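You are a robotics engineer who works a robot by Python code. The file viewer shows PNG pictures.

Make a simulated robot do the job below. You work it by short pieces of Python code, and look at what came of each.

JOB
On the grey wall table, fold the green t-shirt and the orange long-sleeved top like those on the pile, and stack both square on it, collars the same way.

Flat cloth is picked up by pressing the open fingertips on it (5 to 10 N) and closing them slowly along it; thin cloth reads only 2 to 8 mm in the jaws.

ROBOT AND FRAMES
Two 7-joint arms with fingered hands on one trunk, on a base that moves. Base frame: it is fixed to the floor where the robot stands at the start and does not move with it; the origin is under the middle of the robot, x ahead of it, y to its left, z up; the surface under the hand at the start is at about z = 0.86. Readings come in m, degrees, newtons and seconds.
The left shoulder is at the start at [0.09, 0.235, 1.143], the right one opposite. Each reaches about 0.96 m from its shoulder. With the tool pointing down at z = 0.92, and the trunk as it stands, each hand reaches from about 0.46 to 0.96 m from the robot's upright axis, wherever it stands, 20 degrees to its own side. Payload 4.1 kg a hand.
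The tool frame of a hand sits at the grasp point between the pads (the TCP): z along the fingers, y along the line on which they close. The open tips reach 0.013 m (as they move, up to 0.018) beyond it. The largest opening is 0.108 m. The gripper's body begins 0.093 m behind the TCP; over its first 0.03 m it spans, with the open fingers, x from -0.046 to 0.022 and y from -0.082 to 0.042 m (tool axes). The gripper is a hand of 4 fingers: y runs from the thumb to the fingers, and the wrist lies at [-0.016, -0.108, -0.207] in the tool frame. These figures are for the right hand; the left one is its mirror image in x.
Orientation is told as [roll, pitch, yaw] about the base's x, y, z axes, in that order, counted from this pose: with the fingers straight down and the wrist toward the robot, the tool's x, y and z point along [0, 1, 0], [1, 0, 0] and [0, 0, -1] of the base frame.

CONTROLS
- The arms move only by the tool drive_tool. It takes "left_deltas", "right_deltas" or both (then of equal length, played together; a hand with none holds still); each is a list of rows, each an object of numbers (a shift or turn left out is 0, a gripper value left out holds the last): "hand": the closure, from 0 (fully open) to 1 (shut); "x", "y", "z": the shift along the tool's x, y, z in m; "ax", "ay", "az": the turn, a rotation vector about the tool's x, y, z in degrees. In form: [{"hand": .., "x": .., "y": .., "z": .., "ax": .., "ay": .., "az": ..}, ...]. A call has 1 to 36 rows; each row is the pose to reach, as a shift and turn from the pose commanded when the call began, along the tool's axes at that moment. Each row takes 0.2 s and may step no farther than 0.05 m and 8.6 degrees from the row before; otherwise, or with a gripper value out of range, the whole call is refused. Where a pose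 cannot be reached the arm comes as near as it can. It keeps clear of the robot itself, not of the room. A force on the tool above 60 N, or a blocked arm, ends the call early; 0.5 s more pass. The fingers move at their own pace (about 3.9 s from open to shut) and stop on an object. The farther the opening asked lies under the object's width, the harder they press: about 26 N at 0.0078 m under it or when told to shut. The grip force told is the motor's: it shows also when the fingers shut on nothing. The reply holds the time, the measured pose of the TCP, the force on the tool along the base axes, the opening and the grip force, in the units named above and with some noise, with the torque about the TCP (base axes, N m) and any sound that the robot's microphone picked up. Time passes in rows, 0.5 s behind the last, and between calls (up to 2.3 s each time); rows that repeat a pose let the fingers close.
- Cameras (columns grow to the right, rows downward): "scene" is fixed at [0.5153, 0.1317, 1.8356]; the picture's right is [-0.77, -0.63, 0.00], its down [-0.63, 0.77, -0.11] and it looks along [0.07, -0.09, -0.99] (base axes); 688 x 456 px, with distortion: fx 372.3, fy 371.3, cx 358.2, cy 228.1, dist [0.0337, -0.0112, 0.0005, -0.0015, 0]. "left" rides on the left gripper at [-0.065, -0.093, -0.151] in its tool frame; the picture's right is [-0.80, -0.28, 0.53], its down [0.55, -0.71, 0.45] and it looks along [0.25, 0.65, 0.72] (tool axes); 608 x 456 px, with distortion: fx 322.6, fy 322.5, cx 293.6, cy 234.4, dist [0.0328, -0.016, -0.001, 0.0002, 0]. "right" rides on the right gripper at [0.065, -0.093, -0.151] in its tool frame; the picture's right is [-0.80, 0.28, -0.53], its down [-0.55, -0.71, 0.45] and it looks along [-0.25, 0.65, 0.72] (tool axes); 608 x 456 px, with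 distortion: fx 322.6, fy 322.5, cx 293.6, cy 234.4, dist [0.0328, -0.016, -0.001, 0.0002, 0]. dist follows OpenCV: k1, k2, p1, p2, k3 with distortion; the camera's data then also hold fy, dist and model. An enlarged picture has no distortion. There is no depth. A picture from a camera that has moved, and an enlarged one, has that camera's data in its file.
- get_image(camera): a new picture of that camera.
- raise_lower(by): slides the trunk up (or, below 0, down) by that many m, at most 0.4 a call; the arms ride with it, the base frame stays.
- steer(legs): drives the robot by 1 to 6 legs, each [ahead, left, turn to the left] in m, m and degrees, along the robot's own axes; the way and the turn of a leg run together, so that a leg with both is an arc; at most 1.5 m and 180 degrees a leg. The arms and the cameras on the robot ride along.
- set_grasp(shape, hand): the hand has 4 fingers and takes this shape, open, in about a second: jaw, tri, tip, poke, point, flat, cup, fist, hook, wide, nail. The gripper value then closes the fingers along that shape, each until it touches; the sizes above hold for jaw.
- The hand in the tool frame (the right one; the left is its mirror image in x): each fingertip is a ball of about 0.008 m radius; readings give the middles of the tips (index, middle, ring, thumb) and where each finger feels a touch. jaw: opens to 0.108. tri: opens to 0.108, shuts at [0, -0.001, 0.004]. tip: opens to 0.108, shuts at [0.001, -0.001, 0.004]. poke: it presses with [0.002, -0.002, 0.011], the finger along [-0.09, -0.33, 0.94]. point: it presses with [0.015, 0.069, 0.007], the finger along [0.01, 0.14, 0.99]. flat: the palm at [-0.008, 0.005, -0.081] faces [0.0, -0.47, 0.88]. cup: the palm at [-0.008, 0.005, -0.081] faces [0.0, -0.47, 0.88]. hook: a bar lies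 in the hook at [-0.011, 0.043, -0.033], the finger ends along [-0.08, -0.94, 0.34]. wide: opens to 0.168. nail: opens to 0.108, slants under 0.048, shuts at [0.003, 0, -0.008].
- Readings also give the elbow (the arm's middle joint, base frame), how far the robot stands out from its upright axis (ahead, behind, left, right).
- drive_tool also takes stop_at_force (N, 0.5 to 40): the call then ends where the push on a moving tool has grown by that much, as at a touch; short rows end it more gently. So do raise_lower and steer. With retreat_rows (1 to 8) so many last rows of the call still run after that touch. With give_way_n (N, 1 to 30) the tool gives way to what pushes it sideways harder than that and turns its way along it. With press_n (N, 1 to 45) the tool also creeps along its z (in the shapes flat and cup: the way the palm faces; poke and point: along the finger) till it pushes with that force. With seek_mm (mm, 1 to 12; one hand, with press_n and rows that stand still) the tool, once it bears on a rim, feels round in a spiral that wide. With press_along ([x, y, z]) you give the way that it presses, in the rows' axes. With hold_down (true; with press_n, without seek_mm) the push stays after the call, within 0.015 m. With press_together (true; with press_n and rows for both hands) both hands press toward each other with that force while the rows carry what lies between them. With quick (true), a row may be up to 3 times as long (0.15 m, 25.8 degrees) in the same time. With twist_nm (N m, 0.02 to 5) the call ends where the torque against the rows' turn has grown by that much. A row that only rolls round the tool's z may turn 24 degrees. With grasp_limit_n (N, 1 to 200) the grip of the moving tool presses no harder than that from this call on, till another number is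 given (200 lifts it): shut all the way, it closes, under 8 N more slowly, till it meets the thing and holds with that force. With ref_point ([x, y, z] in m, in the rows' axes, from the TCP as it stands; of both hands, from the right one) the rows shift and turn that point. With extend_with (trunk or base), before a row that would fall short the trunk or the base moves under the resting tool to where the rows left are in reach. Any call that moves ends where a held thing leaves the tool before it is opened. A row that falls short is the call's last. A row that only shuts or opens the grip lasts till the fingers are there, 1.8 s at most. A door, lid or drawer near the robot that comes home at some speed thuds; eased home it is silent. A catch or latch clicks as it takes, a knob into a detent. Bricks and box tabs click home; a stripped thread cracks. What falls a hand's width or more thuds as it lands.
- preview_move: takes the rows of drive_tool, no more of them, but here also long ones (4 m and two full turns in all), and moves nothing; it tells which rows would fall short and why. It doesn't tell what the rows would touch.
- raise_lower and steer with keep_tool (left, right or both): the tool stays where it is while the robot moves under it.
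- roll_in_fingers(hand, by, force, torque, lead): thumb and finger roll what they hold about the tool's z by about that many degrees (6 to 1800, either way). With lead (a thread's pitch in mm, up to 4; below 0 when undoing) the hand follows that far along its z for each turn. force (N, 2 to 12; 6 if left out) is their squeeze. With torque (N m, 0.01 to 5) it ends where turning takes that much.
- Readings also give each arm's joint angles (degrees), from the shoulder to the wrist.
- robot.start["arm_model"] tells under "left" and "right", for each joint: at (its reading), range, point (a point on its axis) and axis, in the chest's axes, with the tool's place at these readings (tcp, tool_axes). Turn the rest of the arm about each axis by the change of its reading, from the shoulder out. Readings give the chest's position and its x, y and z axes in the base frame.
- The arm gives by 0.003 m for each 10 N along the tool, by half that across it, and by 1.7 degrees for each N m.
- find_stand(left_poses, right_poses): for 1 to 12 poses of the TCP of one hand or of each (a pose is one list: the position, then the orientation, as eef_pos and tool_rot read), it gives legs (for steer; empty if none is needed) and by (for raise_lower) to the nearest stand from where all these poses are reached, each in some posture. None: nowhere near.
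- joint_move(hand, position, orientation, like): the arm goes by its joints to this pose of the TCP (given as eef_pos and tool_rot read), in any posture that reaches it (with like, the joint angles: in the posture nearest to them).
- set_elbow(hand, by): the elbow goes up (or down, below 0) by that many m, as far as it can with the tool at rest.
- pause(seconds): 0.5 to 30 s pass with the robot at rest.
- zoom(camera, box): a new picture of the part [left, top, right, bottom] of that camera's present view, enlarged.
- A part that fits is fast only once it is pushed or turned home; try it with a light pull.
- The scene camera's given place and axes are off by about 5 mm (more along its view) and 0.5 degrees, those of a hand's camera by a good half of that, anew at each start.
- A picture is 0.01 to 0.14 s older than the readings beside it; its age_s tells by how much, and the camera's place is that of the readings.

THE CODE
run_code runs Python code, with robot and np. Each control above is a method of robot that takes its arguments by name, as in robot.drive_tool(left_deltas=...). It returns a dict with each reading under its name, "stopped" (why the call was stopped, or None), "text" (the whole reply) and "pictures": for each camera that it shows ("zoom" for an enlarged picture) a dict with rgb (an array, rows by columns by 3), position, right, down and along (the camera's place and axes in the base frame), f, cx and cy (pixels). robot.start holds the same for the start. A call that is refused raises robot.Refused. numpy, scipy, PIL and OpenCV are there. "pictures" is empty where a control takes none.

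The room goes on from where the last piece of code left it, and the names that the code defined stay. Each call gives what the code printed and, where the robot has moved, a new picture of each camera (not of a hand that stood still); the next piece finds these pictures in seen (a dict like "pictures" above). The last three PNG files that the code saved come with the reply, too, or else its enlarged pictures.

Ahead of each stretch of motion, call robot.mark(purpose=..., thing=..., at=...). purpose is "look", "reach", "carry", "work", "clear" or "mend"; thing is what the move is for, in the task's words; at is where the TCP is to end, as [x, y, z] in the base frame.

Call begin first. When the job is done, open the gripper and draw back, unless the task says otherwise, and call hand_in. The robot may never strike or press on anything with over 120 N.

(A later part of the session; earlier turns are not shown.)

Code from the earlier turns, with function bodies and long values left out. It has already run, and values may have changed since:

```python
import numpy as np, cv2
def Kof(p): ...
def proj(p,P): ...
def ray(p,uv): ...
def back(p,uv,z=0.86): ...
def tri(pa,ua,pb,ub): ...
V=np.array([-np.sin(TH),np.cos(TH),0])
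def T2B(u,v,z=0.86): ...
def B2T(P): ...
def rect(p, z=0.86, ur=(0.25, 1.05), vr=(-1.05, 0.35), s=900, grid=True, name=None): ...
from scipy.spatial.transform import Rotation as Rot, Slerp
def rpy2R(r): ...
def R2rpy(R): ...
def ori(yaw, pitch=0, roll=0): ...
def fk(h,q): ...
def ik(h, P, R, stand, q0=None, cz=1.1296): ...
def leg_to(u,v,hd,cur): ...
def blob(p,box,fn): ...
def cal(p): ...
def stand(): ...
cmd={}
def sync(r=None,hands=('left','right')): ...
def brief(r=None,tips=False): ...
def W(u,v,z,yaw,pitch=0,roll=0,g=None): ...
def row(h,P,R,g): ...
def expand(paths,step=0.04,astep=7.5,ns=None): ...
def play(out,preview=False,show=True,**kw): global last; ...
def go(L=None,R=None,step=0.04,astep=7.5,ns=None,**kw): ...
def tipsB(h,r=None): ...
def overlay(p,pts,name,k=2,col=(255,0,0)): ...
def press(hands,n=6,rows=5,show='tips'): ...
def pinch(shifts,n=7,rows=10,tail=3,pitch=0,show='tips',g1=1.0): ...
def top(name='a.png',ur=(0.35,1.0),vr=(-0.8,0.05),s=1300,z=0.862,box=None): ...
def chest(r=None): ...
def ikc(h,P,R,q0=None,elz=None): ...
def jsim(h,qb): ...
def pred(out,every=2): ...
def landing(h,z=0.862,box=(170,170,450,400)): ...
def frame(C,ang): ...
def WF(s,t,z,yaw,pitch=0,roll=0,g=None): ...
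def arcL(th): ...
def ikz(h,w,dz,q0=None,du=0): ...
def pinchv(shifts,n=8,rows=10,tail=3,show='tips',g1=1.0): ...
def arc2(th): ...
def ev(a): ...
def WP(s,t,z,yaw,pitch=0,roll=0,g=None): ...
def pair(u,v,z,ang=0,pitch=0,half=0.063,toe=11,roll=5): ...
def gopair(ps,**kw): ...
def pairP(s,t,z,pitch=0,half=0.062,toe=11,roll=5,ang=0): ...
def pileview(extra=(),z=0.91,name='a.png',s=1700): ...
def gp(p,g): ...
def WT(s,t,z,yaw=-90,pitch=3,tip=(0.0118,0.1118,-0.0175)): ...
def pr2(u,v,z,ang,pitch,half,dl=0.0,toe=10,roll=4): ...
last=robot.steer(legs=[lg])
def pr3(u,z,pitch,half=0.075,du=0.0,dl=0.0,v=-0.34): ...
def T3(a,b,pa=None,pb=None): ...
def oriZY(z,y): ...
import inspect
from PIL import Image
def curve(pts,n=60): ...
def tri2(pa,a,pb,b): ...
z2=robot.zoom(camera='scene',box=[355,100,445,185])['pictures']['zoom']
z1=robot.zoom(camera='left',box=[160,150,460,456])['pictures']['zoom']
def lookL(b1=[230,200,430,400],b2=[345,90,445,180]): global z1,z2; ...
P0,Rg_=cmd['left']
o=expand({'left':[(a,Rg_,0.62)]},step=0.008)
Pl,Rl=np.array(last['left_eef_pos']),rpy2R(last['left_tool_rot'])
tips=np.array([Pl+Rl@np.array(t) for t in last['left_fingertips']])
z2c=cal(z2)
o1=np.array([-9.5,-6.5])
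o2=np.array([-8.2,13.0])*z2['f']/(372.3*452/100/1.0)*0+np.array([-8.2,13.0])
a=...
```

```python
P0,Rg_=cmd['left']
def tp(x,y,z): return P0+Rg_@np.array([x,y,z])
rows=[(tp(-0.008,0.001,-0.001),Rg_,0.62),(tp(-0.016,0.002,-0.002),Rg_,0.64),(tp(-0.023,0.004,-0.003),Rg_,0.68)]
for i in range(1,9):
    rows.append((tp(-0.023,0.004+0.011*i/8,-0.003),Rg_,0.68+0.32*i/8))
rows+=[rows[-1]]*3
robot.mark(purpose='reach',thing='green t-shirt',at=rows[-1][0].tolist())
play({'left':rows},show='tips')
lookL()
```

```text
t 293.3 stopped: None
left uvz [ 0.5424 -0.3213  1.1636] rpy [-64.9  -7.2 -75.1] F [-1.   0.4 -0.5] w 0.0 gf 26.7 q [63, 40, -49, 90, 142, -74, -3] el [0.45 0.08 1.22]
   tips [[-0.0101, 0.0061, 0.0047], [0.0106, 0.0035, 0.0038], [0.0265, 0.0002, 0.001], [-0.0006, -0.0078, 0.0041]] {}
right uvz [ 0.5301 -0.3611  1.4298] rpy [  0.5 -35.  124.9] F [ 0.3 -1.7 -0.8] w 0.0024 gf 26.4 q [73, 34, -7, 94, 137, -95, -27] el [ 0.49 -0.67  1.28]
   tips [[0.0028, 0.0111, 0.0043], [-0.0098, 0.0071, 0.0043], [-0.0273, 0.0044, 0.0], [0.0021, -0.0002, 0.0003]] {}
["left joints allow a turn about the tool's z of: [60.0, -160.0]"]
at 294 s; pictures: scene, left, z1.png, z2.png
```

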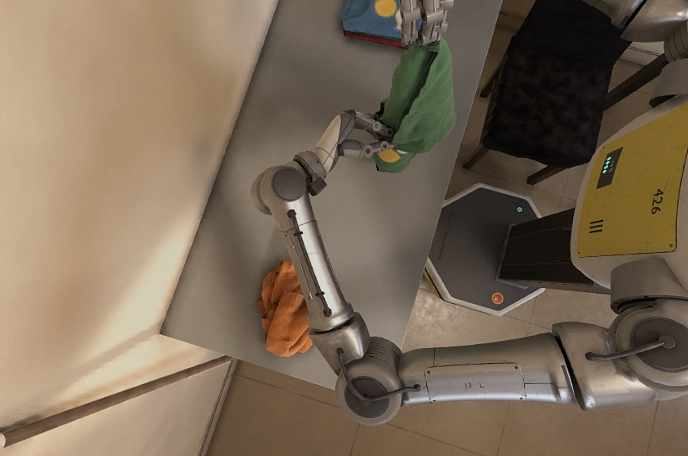

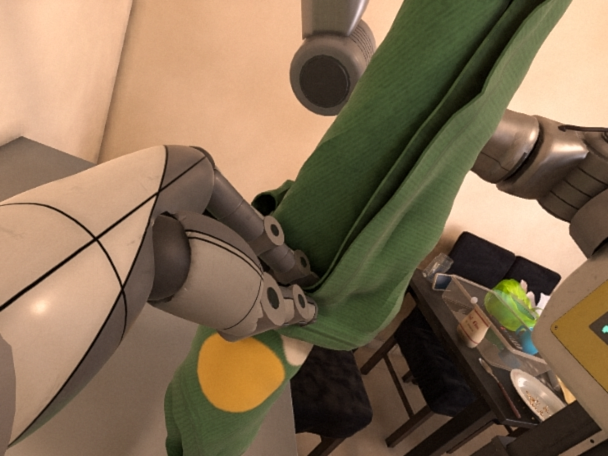

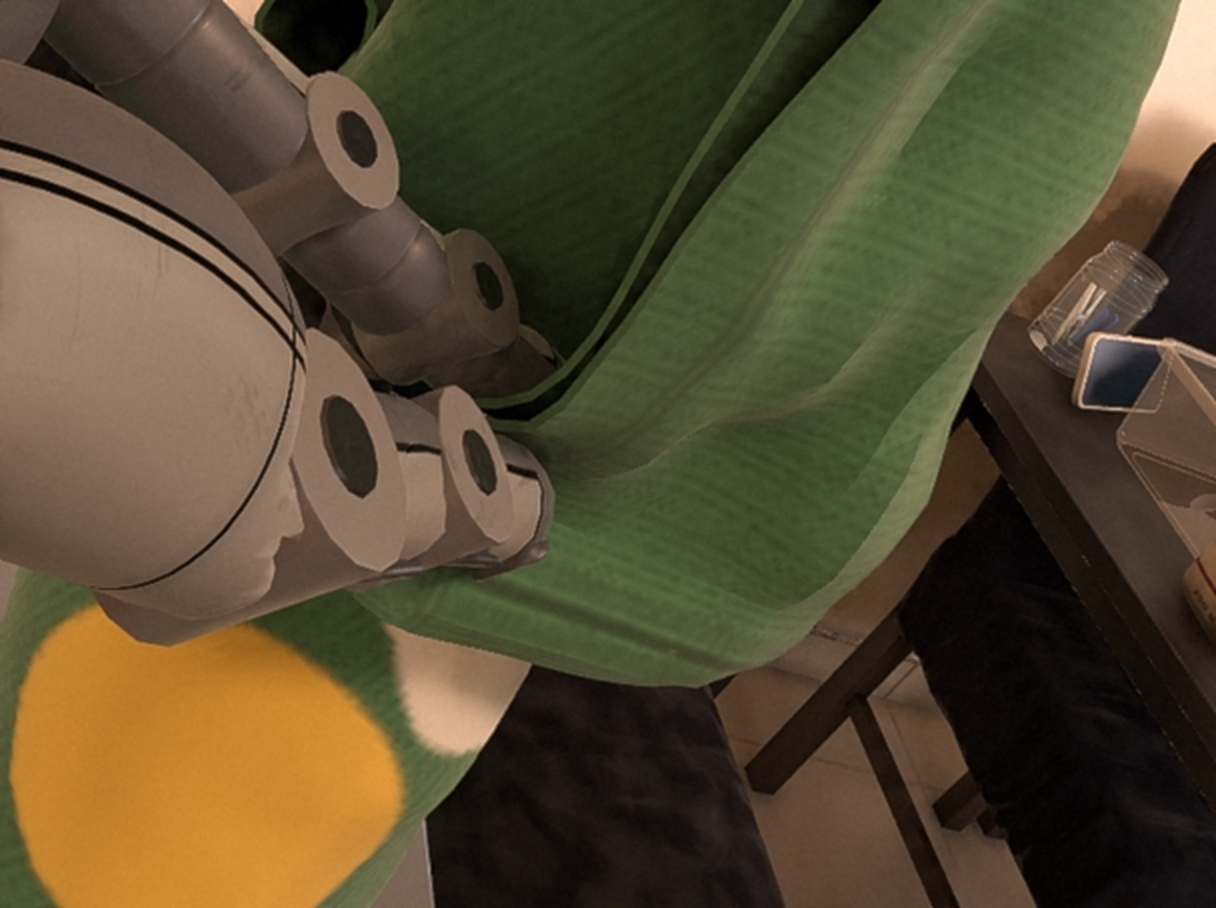

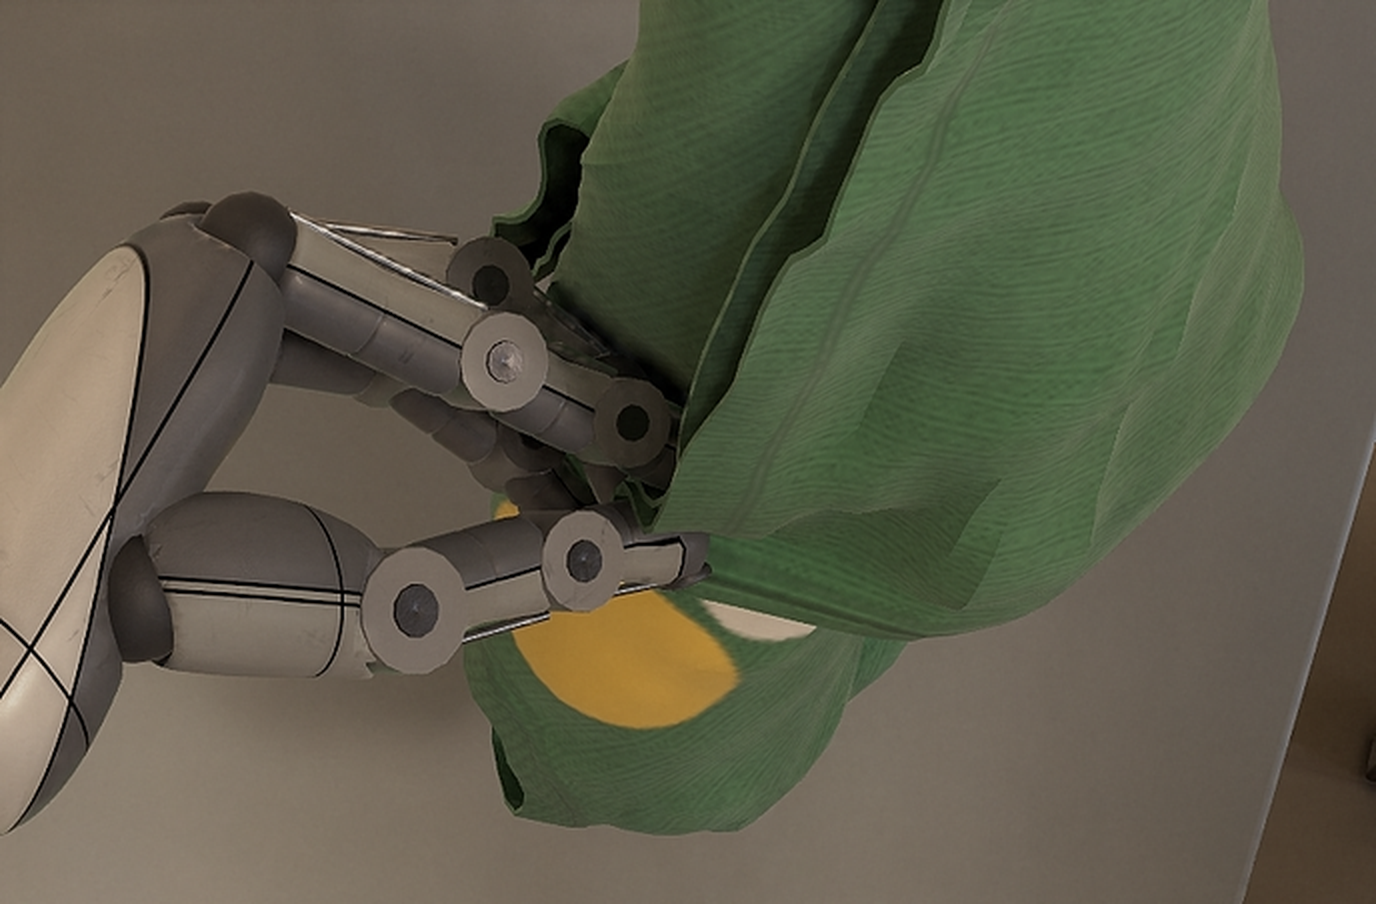

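```python
from scipy.spatial.transform import Slerp
def slerpR(Ra,Rb,t): return Ra@Rot.from_rotvec(Rot.from_matrix(Ra.T@Rb).as_rotvec()*t).as_matrix()
PL0,RL0=cmd['left'];PR0,RR0=cmd['right']
d0=PL0-PR0;d1=0.278*V
PR1=T2B(0.52,-0.35-0.139,1.37)
RL1=ori(-5,5,-10);RR1=ori(5,5,10)
N=24;L=[];R=[]
ang=np.arccos(d0@d1/np.linalg.norm(d0)/np.linalg.norm(d1))
for i in range(1,N+1):
    t=i/N
    s=t*t*(3-2*t)*0.5+0.5*t
    e=(np.sin((1-s)*ang)*d0/np.linalg.norm(d0)+np.sin(s*ang)*d1/np.linalg.norm(d1))/np.sin(ang)
    r=np.linalg.norm(d0)*(1-s)+0.278*s-0.03*np.sin(np.pi*s)
    PR=PR0+(PR1-PR0)*s
    L.append((PR+e*r,slerpR(RL0,RL1,t),None));R.append((PR,slerpR(RR0,RR1,t),None))
o={'left':L,'right':R}
print(np.degrees(Rot.from_matrix(RL0.T@RL1).magnitude()),np.degrees(Rot.from_matrix(RR0.T@RR1).magnitude()))
pred(o,3)
play(o,preview=True)
```

```text
91.4318174947695 119.07950107592583
left 0 [ 0.542 -0.316  1.166] [ 63.  42. -49.  92. 141. -71.  -1.] 0.0 [0.45 0.1  1.23]
left 3 [ 0.54  -0.295  1.177] [ 65.  51. -51. 104. 135. -61.   8.] 0.0 [0.43 0.14 1.26]
left 6 [ 0.538 -0.272  1.196] [ 68.  60. -53. 114. 128. -53.  19.] 0.0 [0.41 0.18 1.3 ]
left 9 [ 0.535 -0.252  1.221] [ 72.  68. -56. 124. 118. -48.  33.] 0.0 [0.38 0.21 1.35]
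left 12 [ 0.531 -0.235  1.251] [ 77.  74. -57. 131. 106. -48.  50.] 0.0 [0.35 0.22 1.38]
left 15 [ 0.528 -0.222  1.285] [ 83.  78. -57. 137.  96. -53.  65.] 0.0 [0.34 0.23 1.41]
left 18 [ 0.524 -0.213  1.32 ] [ 90.  78. -56. 140.  90. -62.  78.] 0.0 [0.33 0.22 1.44]
left 21 [ 0.521 -0.21   1.353] [ 98.  76. -57. 142.  87. -74.  88.] 0.0 [0.34 0.2  1.47]
left 23 [ 0.52  -0.211  1.37 ] [103.  73. -59. 142.  86. -82.  95.] 0.0 [0.35 0.19 1.49]
right 0 [ 0.53  -0.363  1.429] [ 72.  36.  -8.  96. 135. -92. -24.] 0.0 [ 0.49 -0.69  1.28]
right 3 [ 0.529 -0.376  1.423] [ 69.  43.  -8. 106. 129. -83. -13.] 0.0 [ 0.46 -0.73  1.28]
right 6 [ 0.528 -0.392  1.415] [ 66.  50.  -8. 114. 122. -77.  -0.] 0.0 [ 0.44 -0.77  1.28]
right 9 [ 0.526 -0.411  1.406] [ 63.  57.  -9. 122. 114. -72.  14.] 0.0 [ 0.41 -0.81  1.29]
right 12 [ 0.524 -0.431  1.397] [ 62.  63. -10. 129. 106. -71.  29.] 0.0 [ 0.38 -0.84  1.31]
right 15 [ 0.523 -0.451  1.388] [ 63.  69. -12. 135.  98. -74.  45.] 0.0 [ 0.36 -0.86  1.33]
right 18 [ 0.522 -0.468  1.38 ] [ 66.  73. -16. 139.  92. -80.  60.] 0.0 [ 0.35 -0.87  1.35]
right 21 [ 0.521 -0.482  1.373] [ 72.  74. -22. 142.  89. -89.  75.] 0.0 [ 0.35 -0.86  1.38]
right 23 [ 0.52  -0.489  1.37 ] [ 77.  73. -26. 142.  88. -97.  84.] 0.0 [ 0.36 -0.85  1.39]
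24 rows; every row is in reach
left fingertips at the last pose, as now bent (base frame): [[0.569, -0.006, 1.367], [0.562, 0.012, 1.365], [0.553, 0.028, 1.364], [0.555, -0.001, 1.365]]
right fingertips at the last pose, as now bent (base frame): [[0.676, -0.247, 1.368], [0.678, -0.26, 1.365], [0.684, -0.277, 1.366], [0.666, -0.254, 1.37]]
at 294 s; pictures: scene
```

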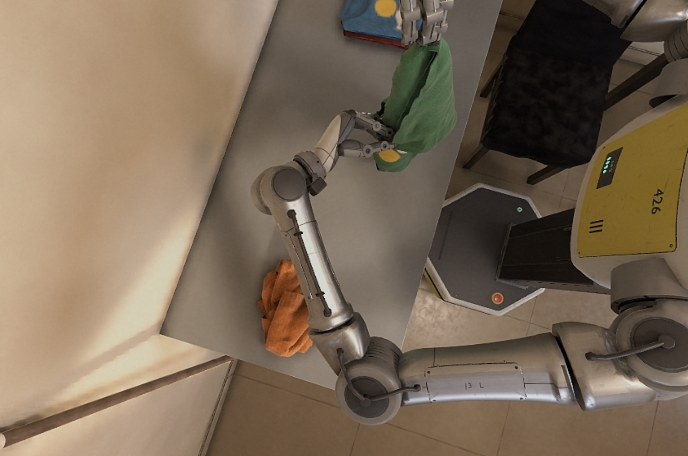

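```python
PR1=T2B(0.47,-0.35-0.139,1.365)
RL1=ori(-5,-20,-10);RR1=ori(5,-20,10)
N=22;L=[];R=[]
for i in range(1,N+1):
    t=i/N
    s=t*t*(3-2*t)*0.5+0.5*t
    e=(np.sin((1-s)*ang)*d0/np.linalg.norm(d0)+np.sin(s*ang)*d1/np.linalg.norm(d1))/np.sin(ang)
    r=np.linalg.norm(d0)*(1-s)+0.278*s-0.03*np.sin(np.pi*s)
    PR=PR0+(PR1-PR0)*s
    L.append((PR+e*r,slerpR(RL0,RL1,t),None));R.append((PR,slerpR(RR0,RR1,t),None))
o={'left':L,'right':R}
pred(o,5)
robot.mark(purpose='carry',thing='green t-shirt',at=L[-1][0].tolist())
qs=[ikc(h,o[h][-1][0],o[h][-1][1])[0][3] for h in o]
print(qs)
if max(qs)<142: play(o,show='tips')
```

```text
left 0 [ 0.541 -0.315  1.166] [ 64.  42. -50.  92. 141. -72.  -0.] 0.0 [0.45 0.1  1.23]
left 5 [ 0.527 -0.276  1.191] [ 68.  57. -54. 110. 132. -60.  19.] 0.0 [0.42 0.17 1.3 ]
left 10 [ 0.507 -0.24   1.238] [ 78.  69. -56. 124. 121. -58.  44.] 0.0 [0.38 0.2  1.37]
left 15 [ 0.487 -0.217  1.298] [ 91.  75. -57. 132. 115. -67.  67.] 0.0 [0.35 0.21 1.44]
left 20 [ 0.472 -0.211  1.357] [106.  72. -59. 132. 115. -83.  86.] 0.0 [0.35 0.18 1.5 ]
left 21 [ 0.47  -0.211  1.365] [109.  71. -60. 132. 115. -87.  89.] 0.0 [0.35 0.17 1.51]
right 0 [ 0.528 -0.363  1.428] [ 73.  36.  -8.  96. 135. -92. -23.] 0.0 [ 0.49 -0.69  1.28]
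right 5 [ 0.516 -0.389  1.415] [ 69.  49. -11. 111. 126. -82.   2.] 0.0 [ 0.45 -0.76  1.3 ]
right 10 [ 0.5   -0.424  1.398] [ 70.  62. -15. 123. 118. -80.  29.] 0.0 [ 0.4  -0.82  1.34]
right 15 [ 0.484 -0.46   1.38 ] [ 75.  71. -21. 130. 114. -86.  55.] 0.0 [ 0.36 -0.85  1.38]
right 20 [ 0.472 -0.486  1.367] [ 84.  73. -30. 133. 114. -99.  81.] 0.0 [ 0.36 -0.84  1.42]
right 21 [ 0.47  -0.489  1.365] [  87.   73.  -32.  132.  115. -102.   86.] 0.0 [ 0.36 -0.84  1.43]
[np.float64(131.43711098614872), np.float64(132.18525052328897)]
t 299.3 stopped: None
left uvz [ 0.4694 -0.2114  1.3651] rpy [-9.8 19.7 -4.7] F [-0.2 -0.5 -1.9] w 0.0 gf 26.4 q [114, 72, -65, 132, 116, -84, 89] el [0.34 0.17 1.53]
   tips [[-0.0105, 0.0059, 0.0049], [0.0092, 0.002, 0.0031], [0.0265, 0.0002, 0.001], [-0.0009, -0.0068, 0.0041]] {}
right uvz [ 0.4696 -0.4908  1.3654] rpy [ 9.8 20.2  5.3] F [ 0.6 -0.5 -0.9] w 0.0022 gf 26.1 q [89, 75, -36, 132, 116, -100, 85] el [ 0.35 -0.84  1.44]
   tips [[0.0022, 0.0114, 0.0053], [-0.0098, 0.0071, 0.0043], [-0.0273, 0.0044, 0.0], [0.0029, -0.0008, -0.0006]] {}
["left joints allow a turn about the tool's z of: [160.0, -120.0]", "right joints allow a turn about the tool's z of: [130.0, -150.0]"]
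at 299 s; pictures: scene, right, left
```

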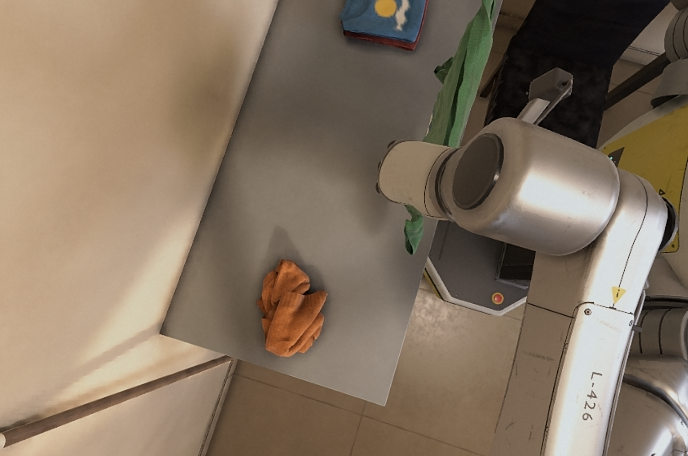

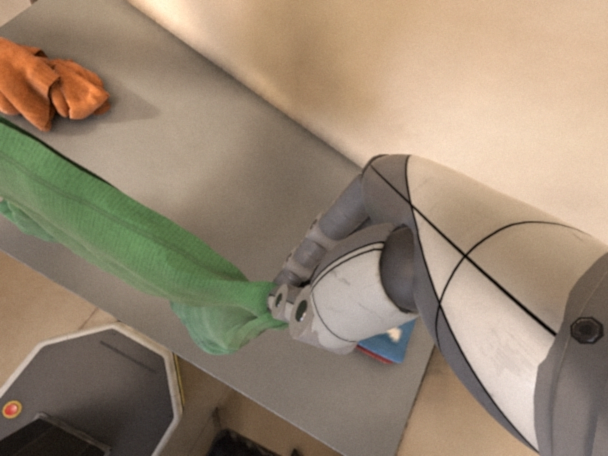

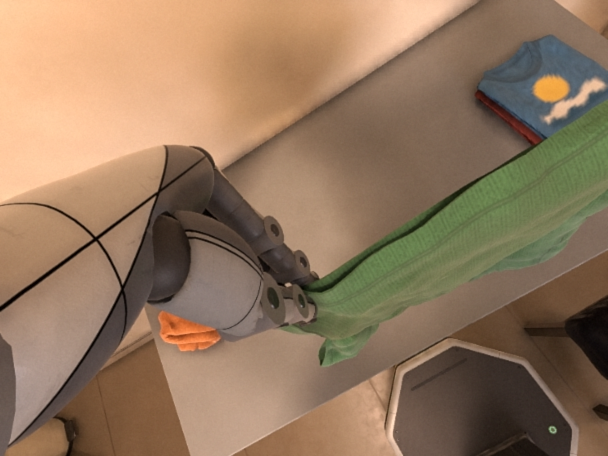

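```python
def zs(cam,box,name,k=2):
    z=robot.zoom(camera=cam,box=box)['pictures']['zoom']
    Image.fromarray(z['rgb']).resize((int(z['rgb'].shape[1]*k),int(z['rgb'].shape[0]*k)),Image.LANCZOS).save(name);return z
za=zs('left',[270,90,608,390],'z1.png');zb=zs('right',[0,110,320,370],'z2.png');zc=zs('scene',[330,0,560,270],'z3.png')
print(tri(seen['left'],[(325,365)],cal(seen['scene']),[(413,254)]))
Pq,e=tri(seen['left'],[(325,365)],cal(seen['scene']),[(413,254)]);print(B2T(Pq),e)
```

```text
(array([0.44938463, 0.03914501, 1.02920445]), np.float64(0.0038094243971146134))
[[ 0.43039379 -0.13505581  1.02920445]] 0.0038094243971146134
at 302 s; pictures: z1.png, z2.png, z3.png
```

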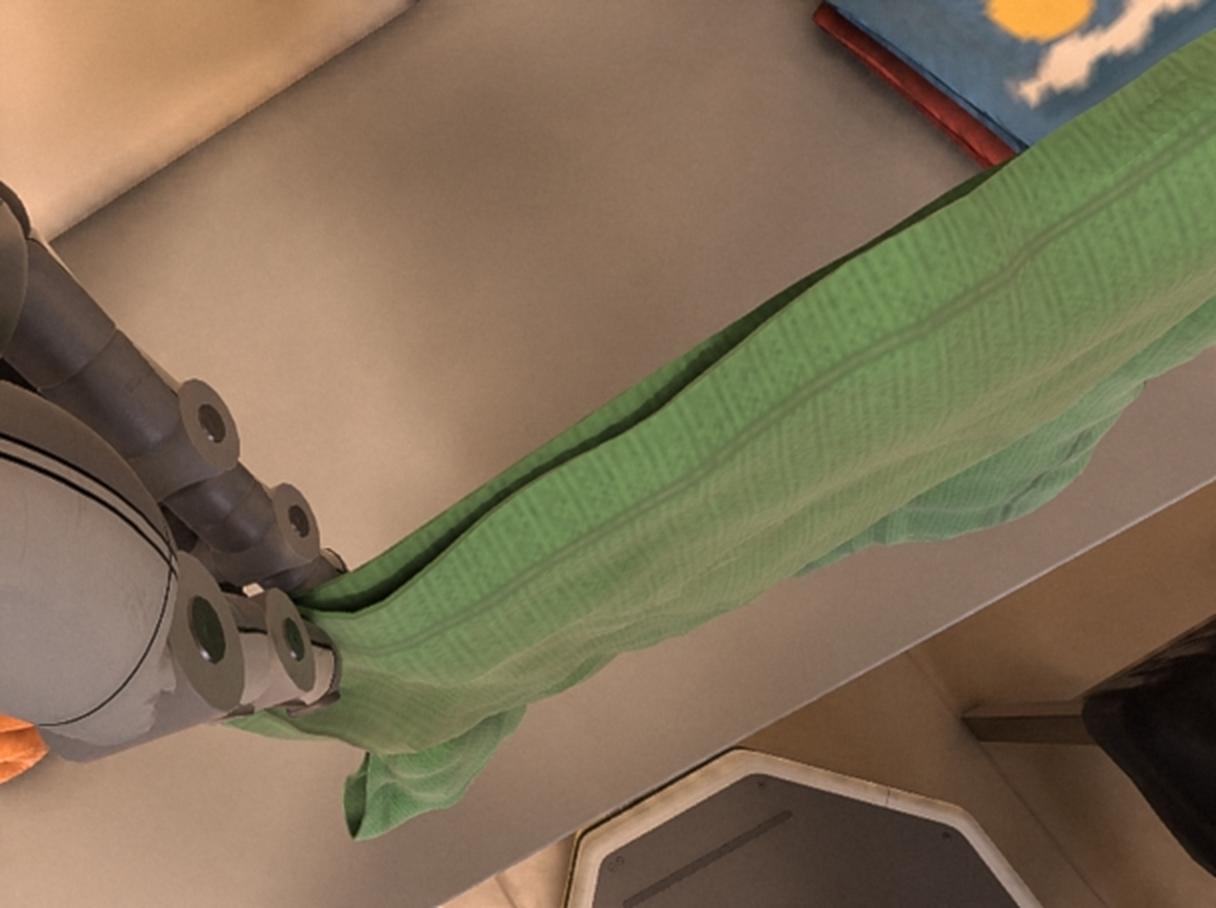

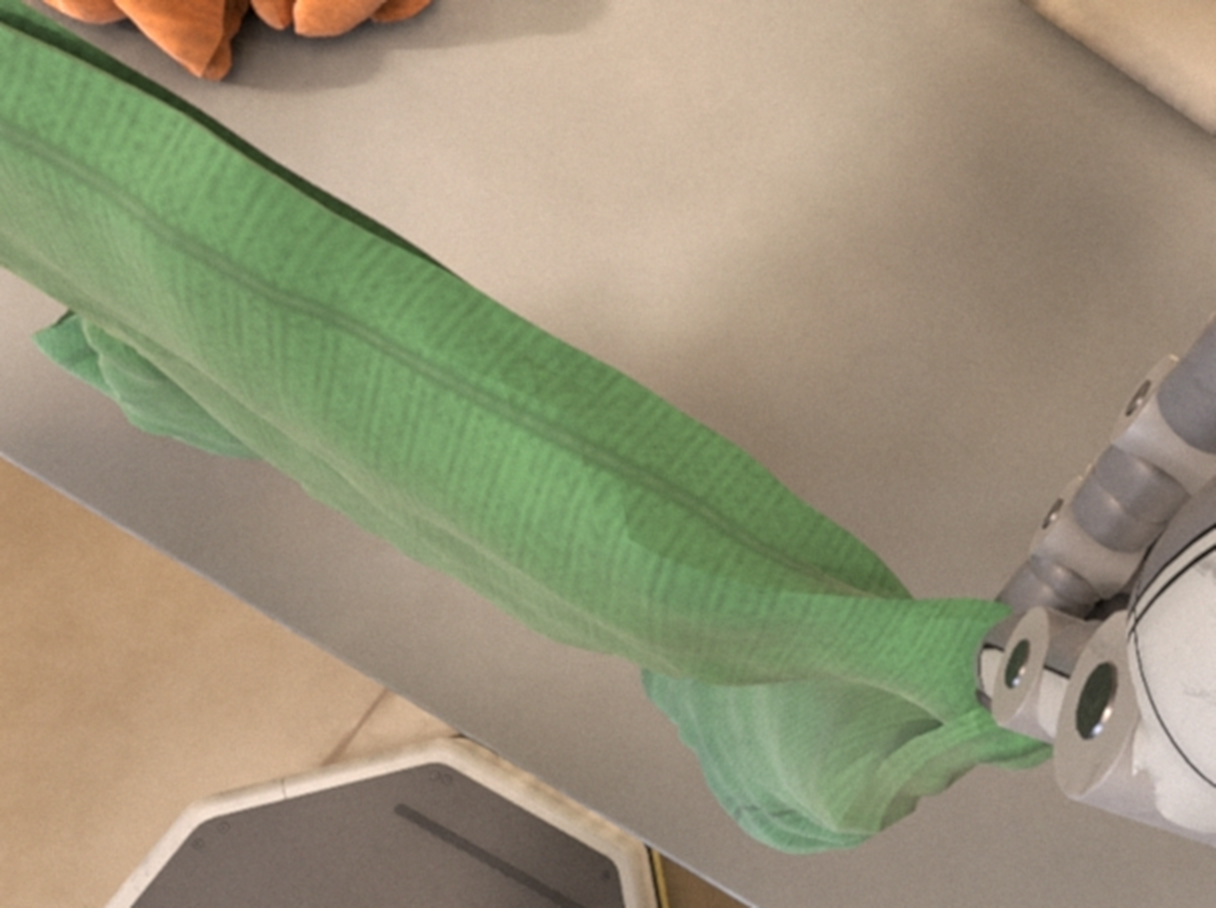

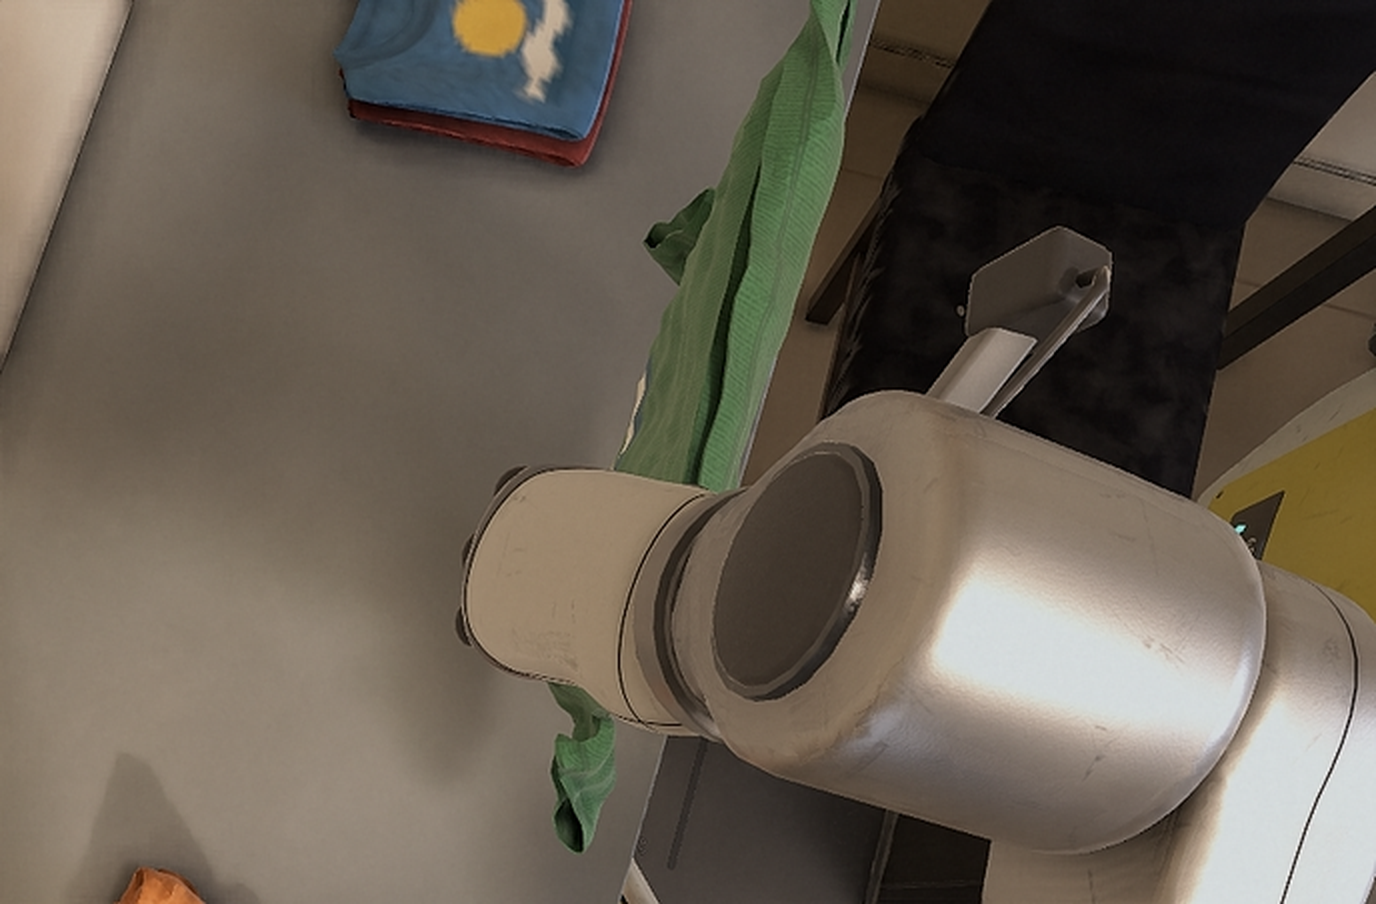

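```python
def pp(u,v,z,pitch,half=0.144,ang=0,g=None,toe=5,roll=8):
    a,b=pair(u,v,z,ang,pitch,half,toe,roll);return (a[0],a[1],g),(b[0],b[1],g)
ws=[pp(0.435,-0.365,1.335,-25,0.141),pp(0.425,-0.37,1.305,-25,0.143),pp(0.45,-0.365,1.27,-23),pp(0.56,-0.34,1.16,-18),pp(0.70,-0.335,1.02,-10),pp(0.80,-0.335,0.925,-5,0.145),pp(0.845,-0.335,0.888,-3,0.146)]
o=expand({'left':[w[0] for w in ws],'right':[w[1] for w in ws]},step=0.03)
pred(o,3);play(o,preview=True)
```

```text
left 0 [ 0.452 -0.217  1.35 ] [113.  71. -65. 133. 118. -83.  90.] 0.0 [0.35 0.16 1.53]
left 3 [ 0.425 -0.227  1.305] [111.  69. -67. 140. 116. -80.  96.] 0.0 [0.36 0.16 1.52]
left 6 [ 0.468 -0.217  1.252] [103.  69. -72. 141. 102. -77.  94.] 0.0 [0.37 0.17 1.49]
left 9 [ 0.523 -0.204  1.197] [ 96.  68. -78. 137.  88. -73.  91.] 0.0 [0.39 0.17 1.45]
left 12 [ 0.58  -0.195  1.14 ] [ 89.  65. -82. 130.  76. -69.  87.] 0.0 [0.41 0.17 1.4 ]
left 15 [ 0.64  -0.193  1.08 ] [ 83.  60. -86. 121.  66. -63.  84.] 0.0 [0.43 0.15 1.36]
left 18 [ 0.7   -0.191  1.02 ] [ 77.  54. -88. 108.  58. -56.  81.] 0.0 [0.44 0.13 1.32]
left 21 [ 0.76  -0.19   0.963] [ 73.  46. -90.  93.  54. -49.  77.] 0.0 [0.46 0.1  1.28]
left 24 [ 0.823 -0.19   0.907] [ 71.  37. -91.  74.  55. -39.  69.] 0.0 [0.47 0.05 1.23]
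left 25 [ 0.845 -0.189  0.888] [ 70.  33. -92.  65.  57. -35.  65.] 0.0 [0.48 0.03 1.22]
right 0 [ 0.453 -0.498  1.35 ] [ 87.  76. -36. 134. 118. -99.  85.] 0.0 [ 0.34 -0.85  1.44]
right 3 [ 0.425 -0.513  1.305] [ 82.  81. -35. 142. 118. -95.  85.] 0.0 [ 0.32 -0.87  1.43]
right 6 [ 0.468 -0.505  1.252] [ 75.  77. -41. 142. 103. -92.  84.] 0.0 [ 0.34 -0.86  1.39]
right 9 [ 0.523 -0.492  1.197] [ 70.  71. -48. 138.  88. -89.  82.] 0.0 [ 0.37 -0.85  1.35]
right 12 [ 0.58  -0.483  1.14 ] [ 65.  65. -54. 131.  74. -85.  78.] 0.0 [ 0.39 -0.83  1.31]
right 15 [ 0.64  -0.481  1.08 ] [ 61.  59. -59. 121.  63. -78.  72.] 0.0 [ 0.4  -0.82  1.27]
right 18 [ 0.7   -0.479  1.02 ] [ 58.  53. -63. 109.  54. -70.  67.] 0.0 [ 0.41 -0.79  1.23]
right 21 [ 0.76  -0.48   0.963] [ 57.  46. -65.  94.  50. -61.  62.] 0.0 [ 0.43 -0.76  1.2 ]
right 24 [ 0.822 -0.48   0.907] [ 58.  38. -68.  74.  49. -50.  54.] 0.0 [ 0.44 -0.71  1.17]
right 25 [ 0.845 -0.481  0.888] [ 59.  34. -68.  65.  50. -45.  50.] 0.0 [ 0.45 -0.68  1.17]
26 rows; every row is in reach
left fingertips at the last pose, as now bent (base frame): [[0.862, 0.139, 0.884], [0.853, 0.156, 0.884], [0.846, 0.172, 0.884], [0.847, 0.143, 0.885]]
right fingertips at the last pose, as now bent (base frame): [[0.972, -0.117, 0.881], [0.973, -0.13, 0.881], [0.979, -0.147, 0.883], [0.961, -0.123, 0.887]]
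at 302 s; pictures: scene
```

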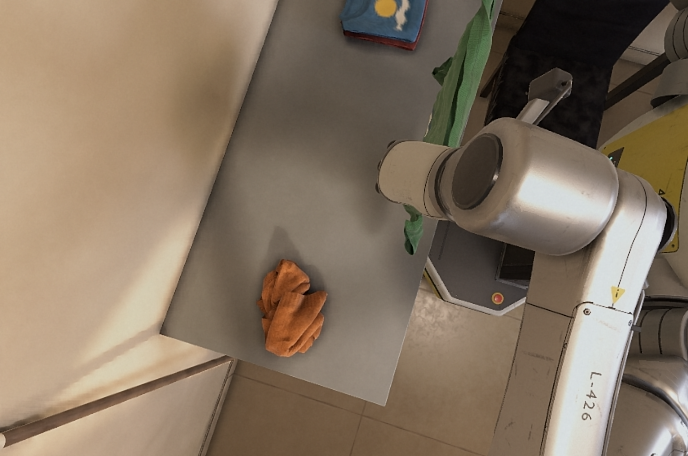

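```python
ws=[pp(0.44,-0.365,1.335,-28,0.141),pp(0.428,-0.37,1.305,-30,0.143),pp(0.452,-0.365,1.27,-30),pp(0.56,-0.34,1.16,-20),pp(0.70,-0.335,1.02,-10),pp(0.80,-0.335,0.925,-5,0.145),pp(0.845,-0.335,0.890,-3,0.146)]
o=expand({'left':[w[0] for w in ws],'right':[w[1] for w in ws]},step=0.03)
robot.mark(purpose='carry',thing='green t-shirt',at=o['left'][-1][0].tolist())
play(o)
top('a.png',ur=(0.33,0.98),vr=(-0.72,0.02))
```

```text
t 308.2 stopped: None
left uvz [ 0.8466 -0.1897  0.8896] rpy [-7.8  2.9 -5.2] F [-0.4 -0.7 -0.6] w 0.0 gf 26.2 q [70, 34, -91, 67, 55, -36, 66] el [0.48 0.03 1.22]
right uvz [ 0.8427 -0.4826  0.889 ] rpy [7.8 3.6 5. ] F [0.9 0.7 0.1] w 0.0021 gf 25.8 q [57, 34, -66, 68, 49, -48, 50] el [ 0.45 -0.69  1.16]
["left joints allow a turn about the tool's z of: [20.0, -70.0]", "right joints allow a turn about the tool's z of: [70.0, -50.0]"]
at 308 s; pictures: scene, right, left, a.png
```

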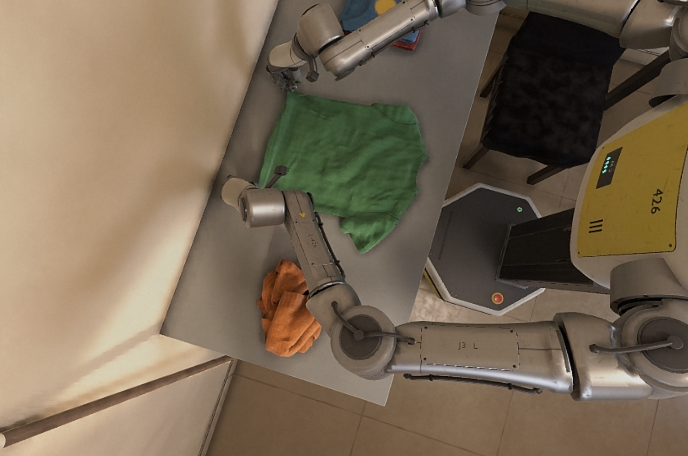

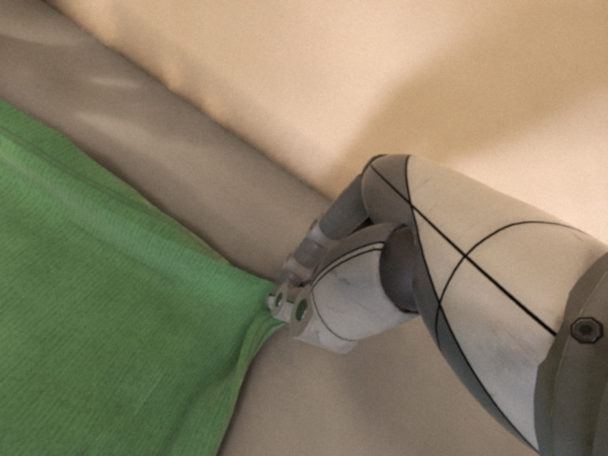

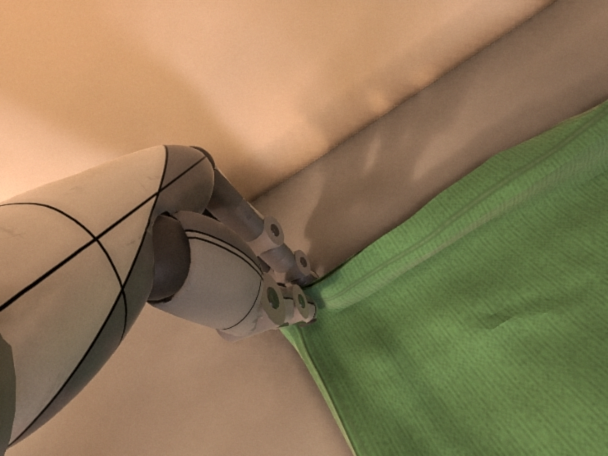

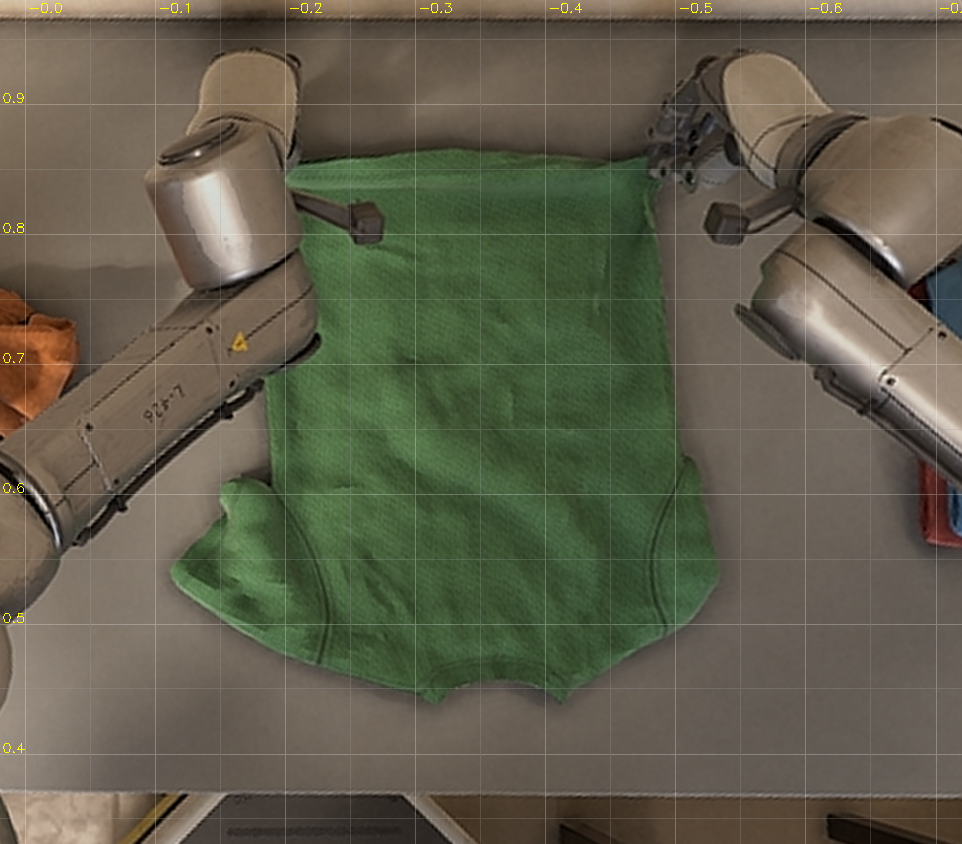

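```python
F,Fi=frame((0.44,-0.36),3.5)
print(F(0.41,0), F(0.41,-0.146))
# right hand keeps the hem corner
for yaw in (-40,-60,-75,-90):
  for pit in (0,-20):
    P,Rr,_=W(0.845,-0.37,0.90,yaw,pit,0)
    q=None
    for t in np.linspace(0,1,8)[1:]:
        q,e,er,el=ikc('right',cmd['right'][0]+(P-cmd['right'][0])*t,slerpR(cmd['right'][1],Rr,t),q0=q)
    print(yaw,pit,q.round(0),round(e,3),er,el.round(2))
for (u,v,z) in [(0.545,-0.515,0.88),(0.54,-0.44,0.95),(0.535,-0.37,0.90)]:
    P,Rr,_=W(u,v,z,-88,0,0);q=None
    for t in np.linspace(0,1,8)[1:]:
        q,e,er,el=ikc('left',cmd['left'][0]+(P-cmd['left'][0])*t,slerpR(cmd['left'][1],Rr,t),q0=q)
    print('L',q.round(0),round(e,3),er,el.round(2))
za=zs('right',[150,220,400,420],'z1.png')
zb=zs('scene',[330,80,450,180],'z2.png')
```

```text
[ 0.84923527 -0.3349701 ] [ 0.85814835 -0.48069778]
-40 0 [ 66.   7. -68.  43.  29. -78.  97.] 0.0 6.640644801464693e-05 [ 0.47 -0.5   1.16]
-40 -20 [ 80.   3. -99.  21.  89. -64.  79.] 0.002 0.6917405453823219 [ 0.49 -0.45  1.22]
-60 0 [  81.   -4. -122.   21.   89.  -70.  112.] 0.002 0.7348894825527045 [ 0.47 -0.41  1.21]
-60 -20 [  80.    3. -100.   21.   90.  -69.   99.] 0.006 1.7174120688916188 [ 0.49 -0.45  1.22]
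-75 0 [  81.   -4. -119.   21.   89.  -76.  124.] 0.014 4.548587671414939 [ 0.47 -0.41  1.21]
-75 -20 [ 80.   2. -99.  21.  90. -72. 114.] 0.009 2.7509835605481605 [ 0.48 -0.44  1.22]
-90 0 [  81.   -4. -114.   21.   89.  -81.  135.] 0.026 8.357344081912345 [ 0.47 -0.41  1.22]
-90 -20 [ 80.   2. -97.  21.  90. -76. 128.] 0.013 3.9265381778677173 [ 0.48 -0.44  1.22]
L [  86.   13. -111.   91.   61.  -17.   29.] 0.0 0.00020957507868132457 [ 0.51 -0.12  1.27]
L [  89.   28. -108.  108.   60.  -21.   28.] 0.0 0.0001344281477478498 [ 0.51 -0.04  1.33]
L [  83.   35. -112.  110.   50.  -17.   28.] 0.0 7.911973144212532e-05 [0.5  0.02 1.3 ]
at 308 s; pictures: z1.png, z2.png
```

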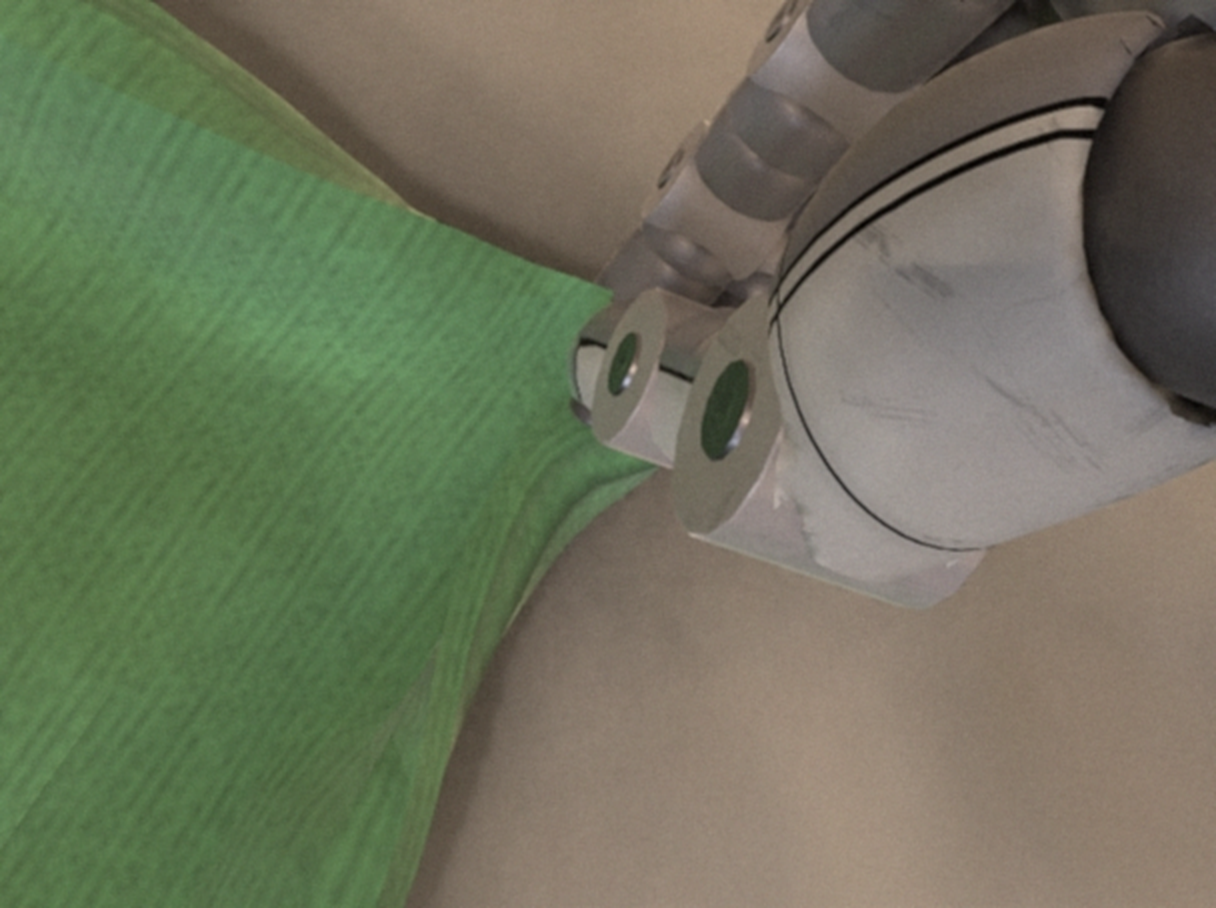

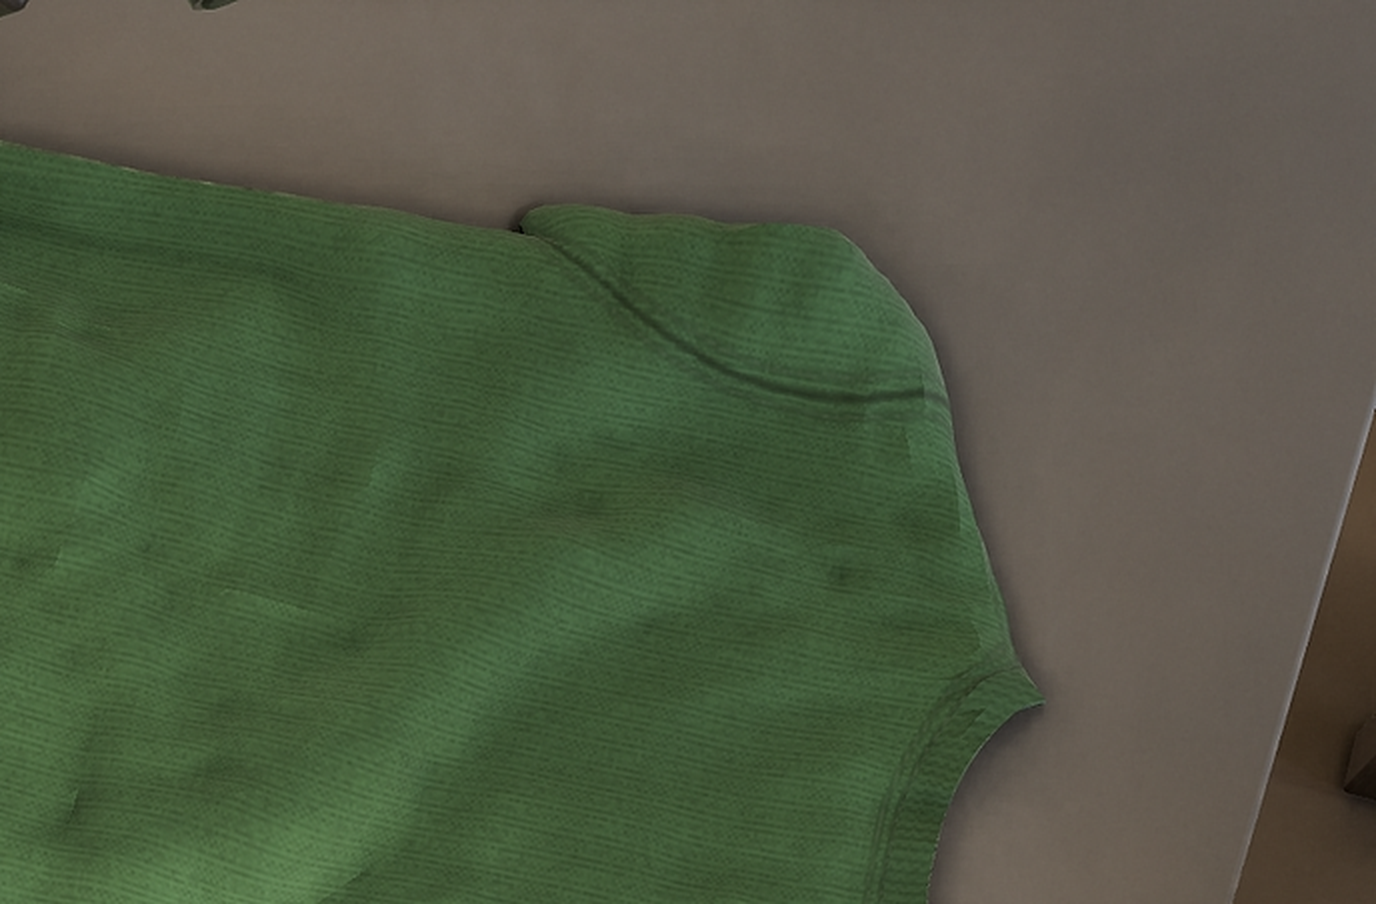

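```python
ws=[pp(0.849,-0.335,0.887,-3,0.148,g=0.9),pp(0.856,-0.336,0.887,-3,0.150,g=0.8),pp(0.866,-0.337,0.888,-2,0.154,g=0.73),pp(0.877,-0.338,0.892,0,0.158,g=0.70),pp(0.882,-0.338,0.915,3,0.160,g=0.70),pp(0.86,-0.338,0.95,6,0.160,g=0.68),pp(0.80,-0.338,0.99,8,0.165,g=0.68)]
o=expand({'left':[w[0] for w in ws],'right':[w[1] for w in ws]},step=0.04)
robot.mark(purpose='clear',thing='green t-shirt',at=o['left'][-1][0].tolist())
play(o)
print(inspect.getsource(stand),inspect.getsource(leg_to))
top('a.png',ur=(0.33,0.98),vr=(-0.72,0.02))
```

```text
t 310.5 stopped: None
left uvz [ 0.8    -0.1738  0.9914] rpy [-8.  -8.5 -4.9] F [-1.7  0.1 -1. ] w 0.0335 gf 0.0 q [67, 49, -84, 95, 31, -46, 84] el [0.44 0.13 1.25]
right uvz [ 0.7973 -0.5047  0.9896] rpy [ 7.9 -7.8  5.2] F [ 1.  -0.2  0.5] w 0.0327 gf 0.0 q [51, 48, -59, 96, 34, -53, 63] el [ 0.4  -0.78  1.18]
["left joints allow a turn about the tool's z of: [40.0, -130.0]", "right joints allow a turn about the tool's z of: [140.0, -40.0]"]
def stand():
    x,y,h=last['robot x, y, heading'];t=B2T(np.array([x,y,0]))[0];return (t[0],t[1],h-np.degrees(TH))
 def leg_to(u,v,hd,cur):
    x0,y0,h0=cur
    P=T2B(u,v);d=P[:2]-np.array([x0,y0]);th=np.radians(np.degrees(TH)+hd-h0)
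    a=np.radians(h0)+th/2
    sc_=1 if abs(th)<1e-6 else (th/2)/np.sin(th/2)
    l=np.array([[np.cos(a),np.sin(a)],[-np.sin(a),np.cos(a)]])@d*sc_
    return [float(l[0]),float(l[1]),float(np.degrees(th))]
at 310 s; pictures: scene, right, left, a.png
```

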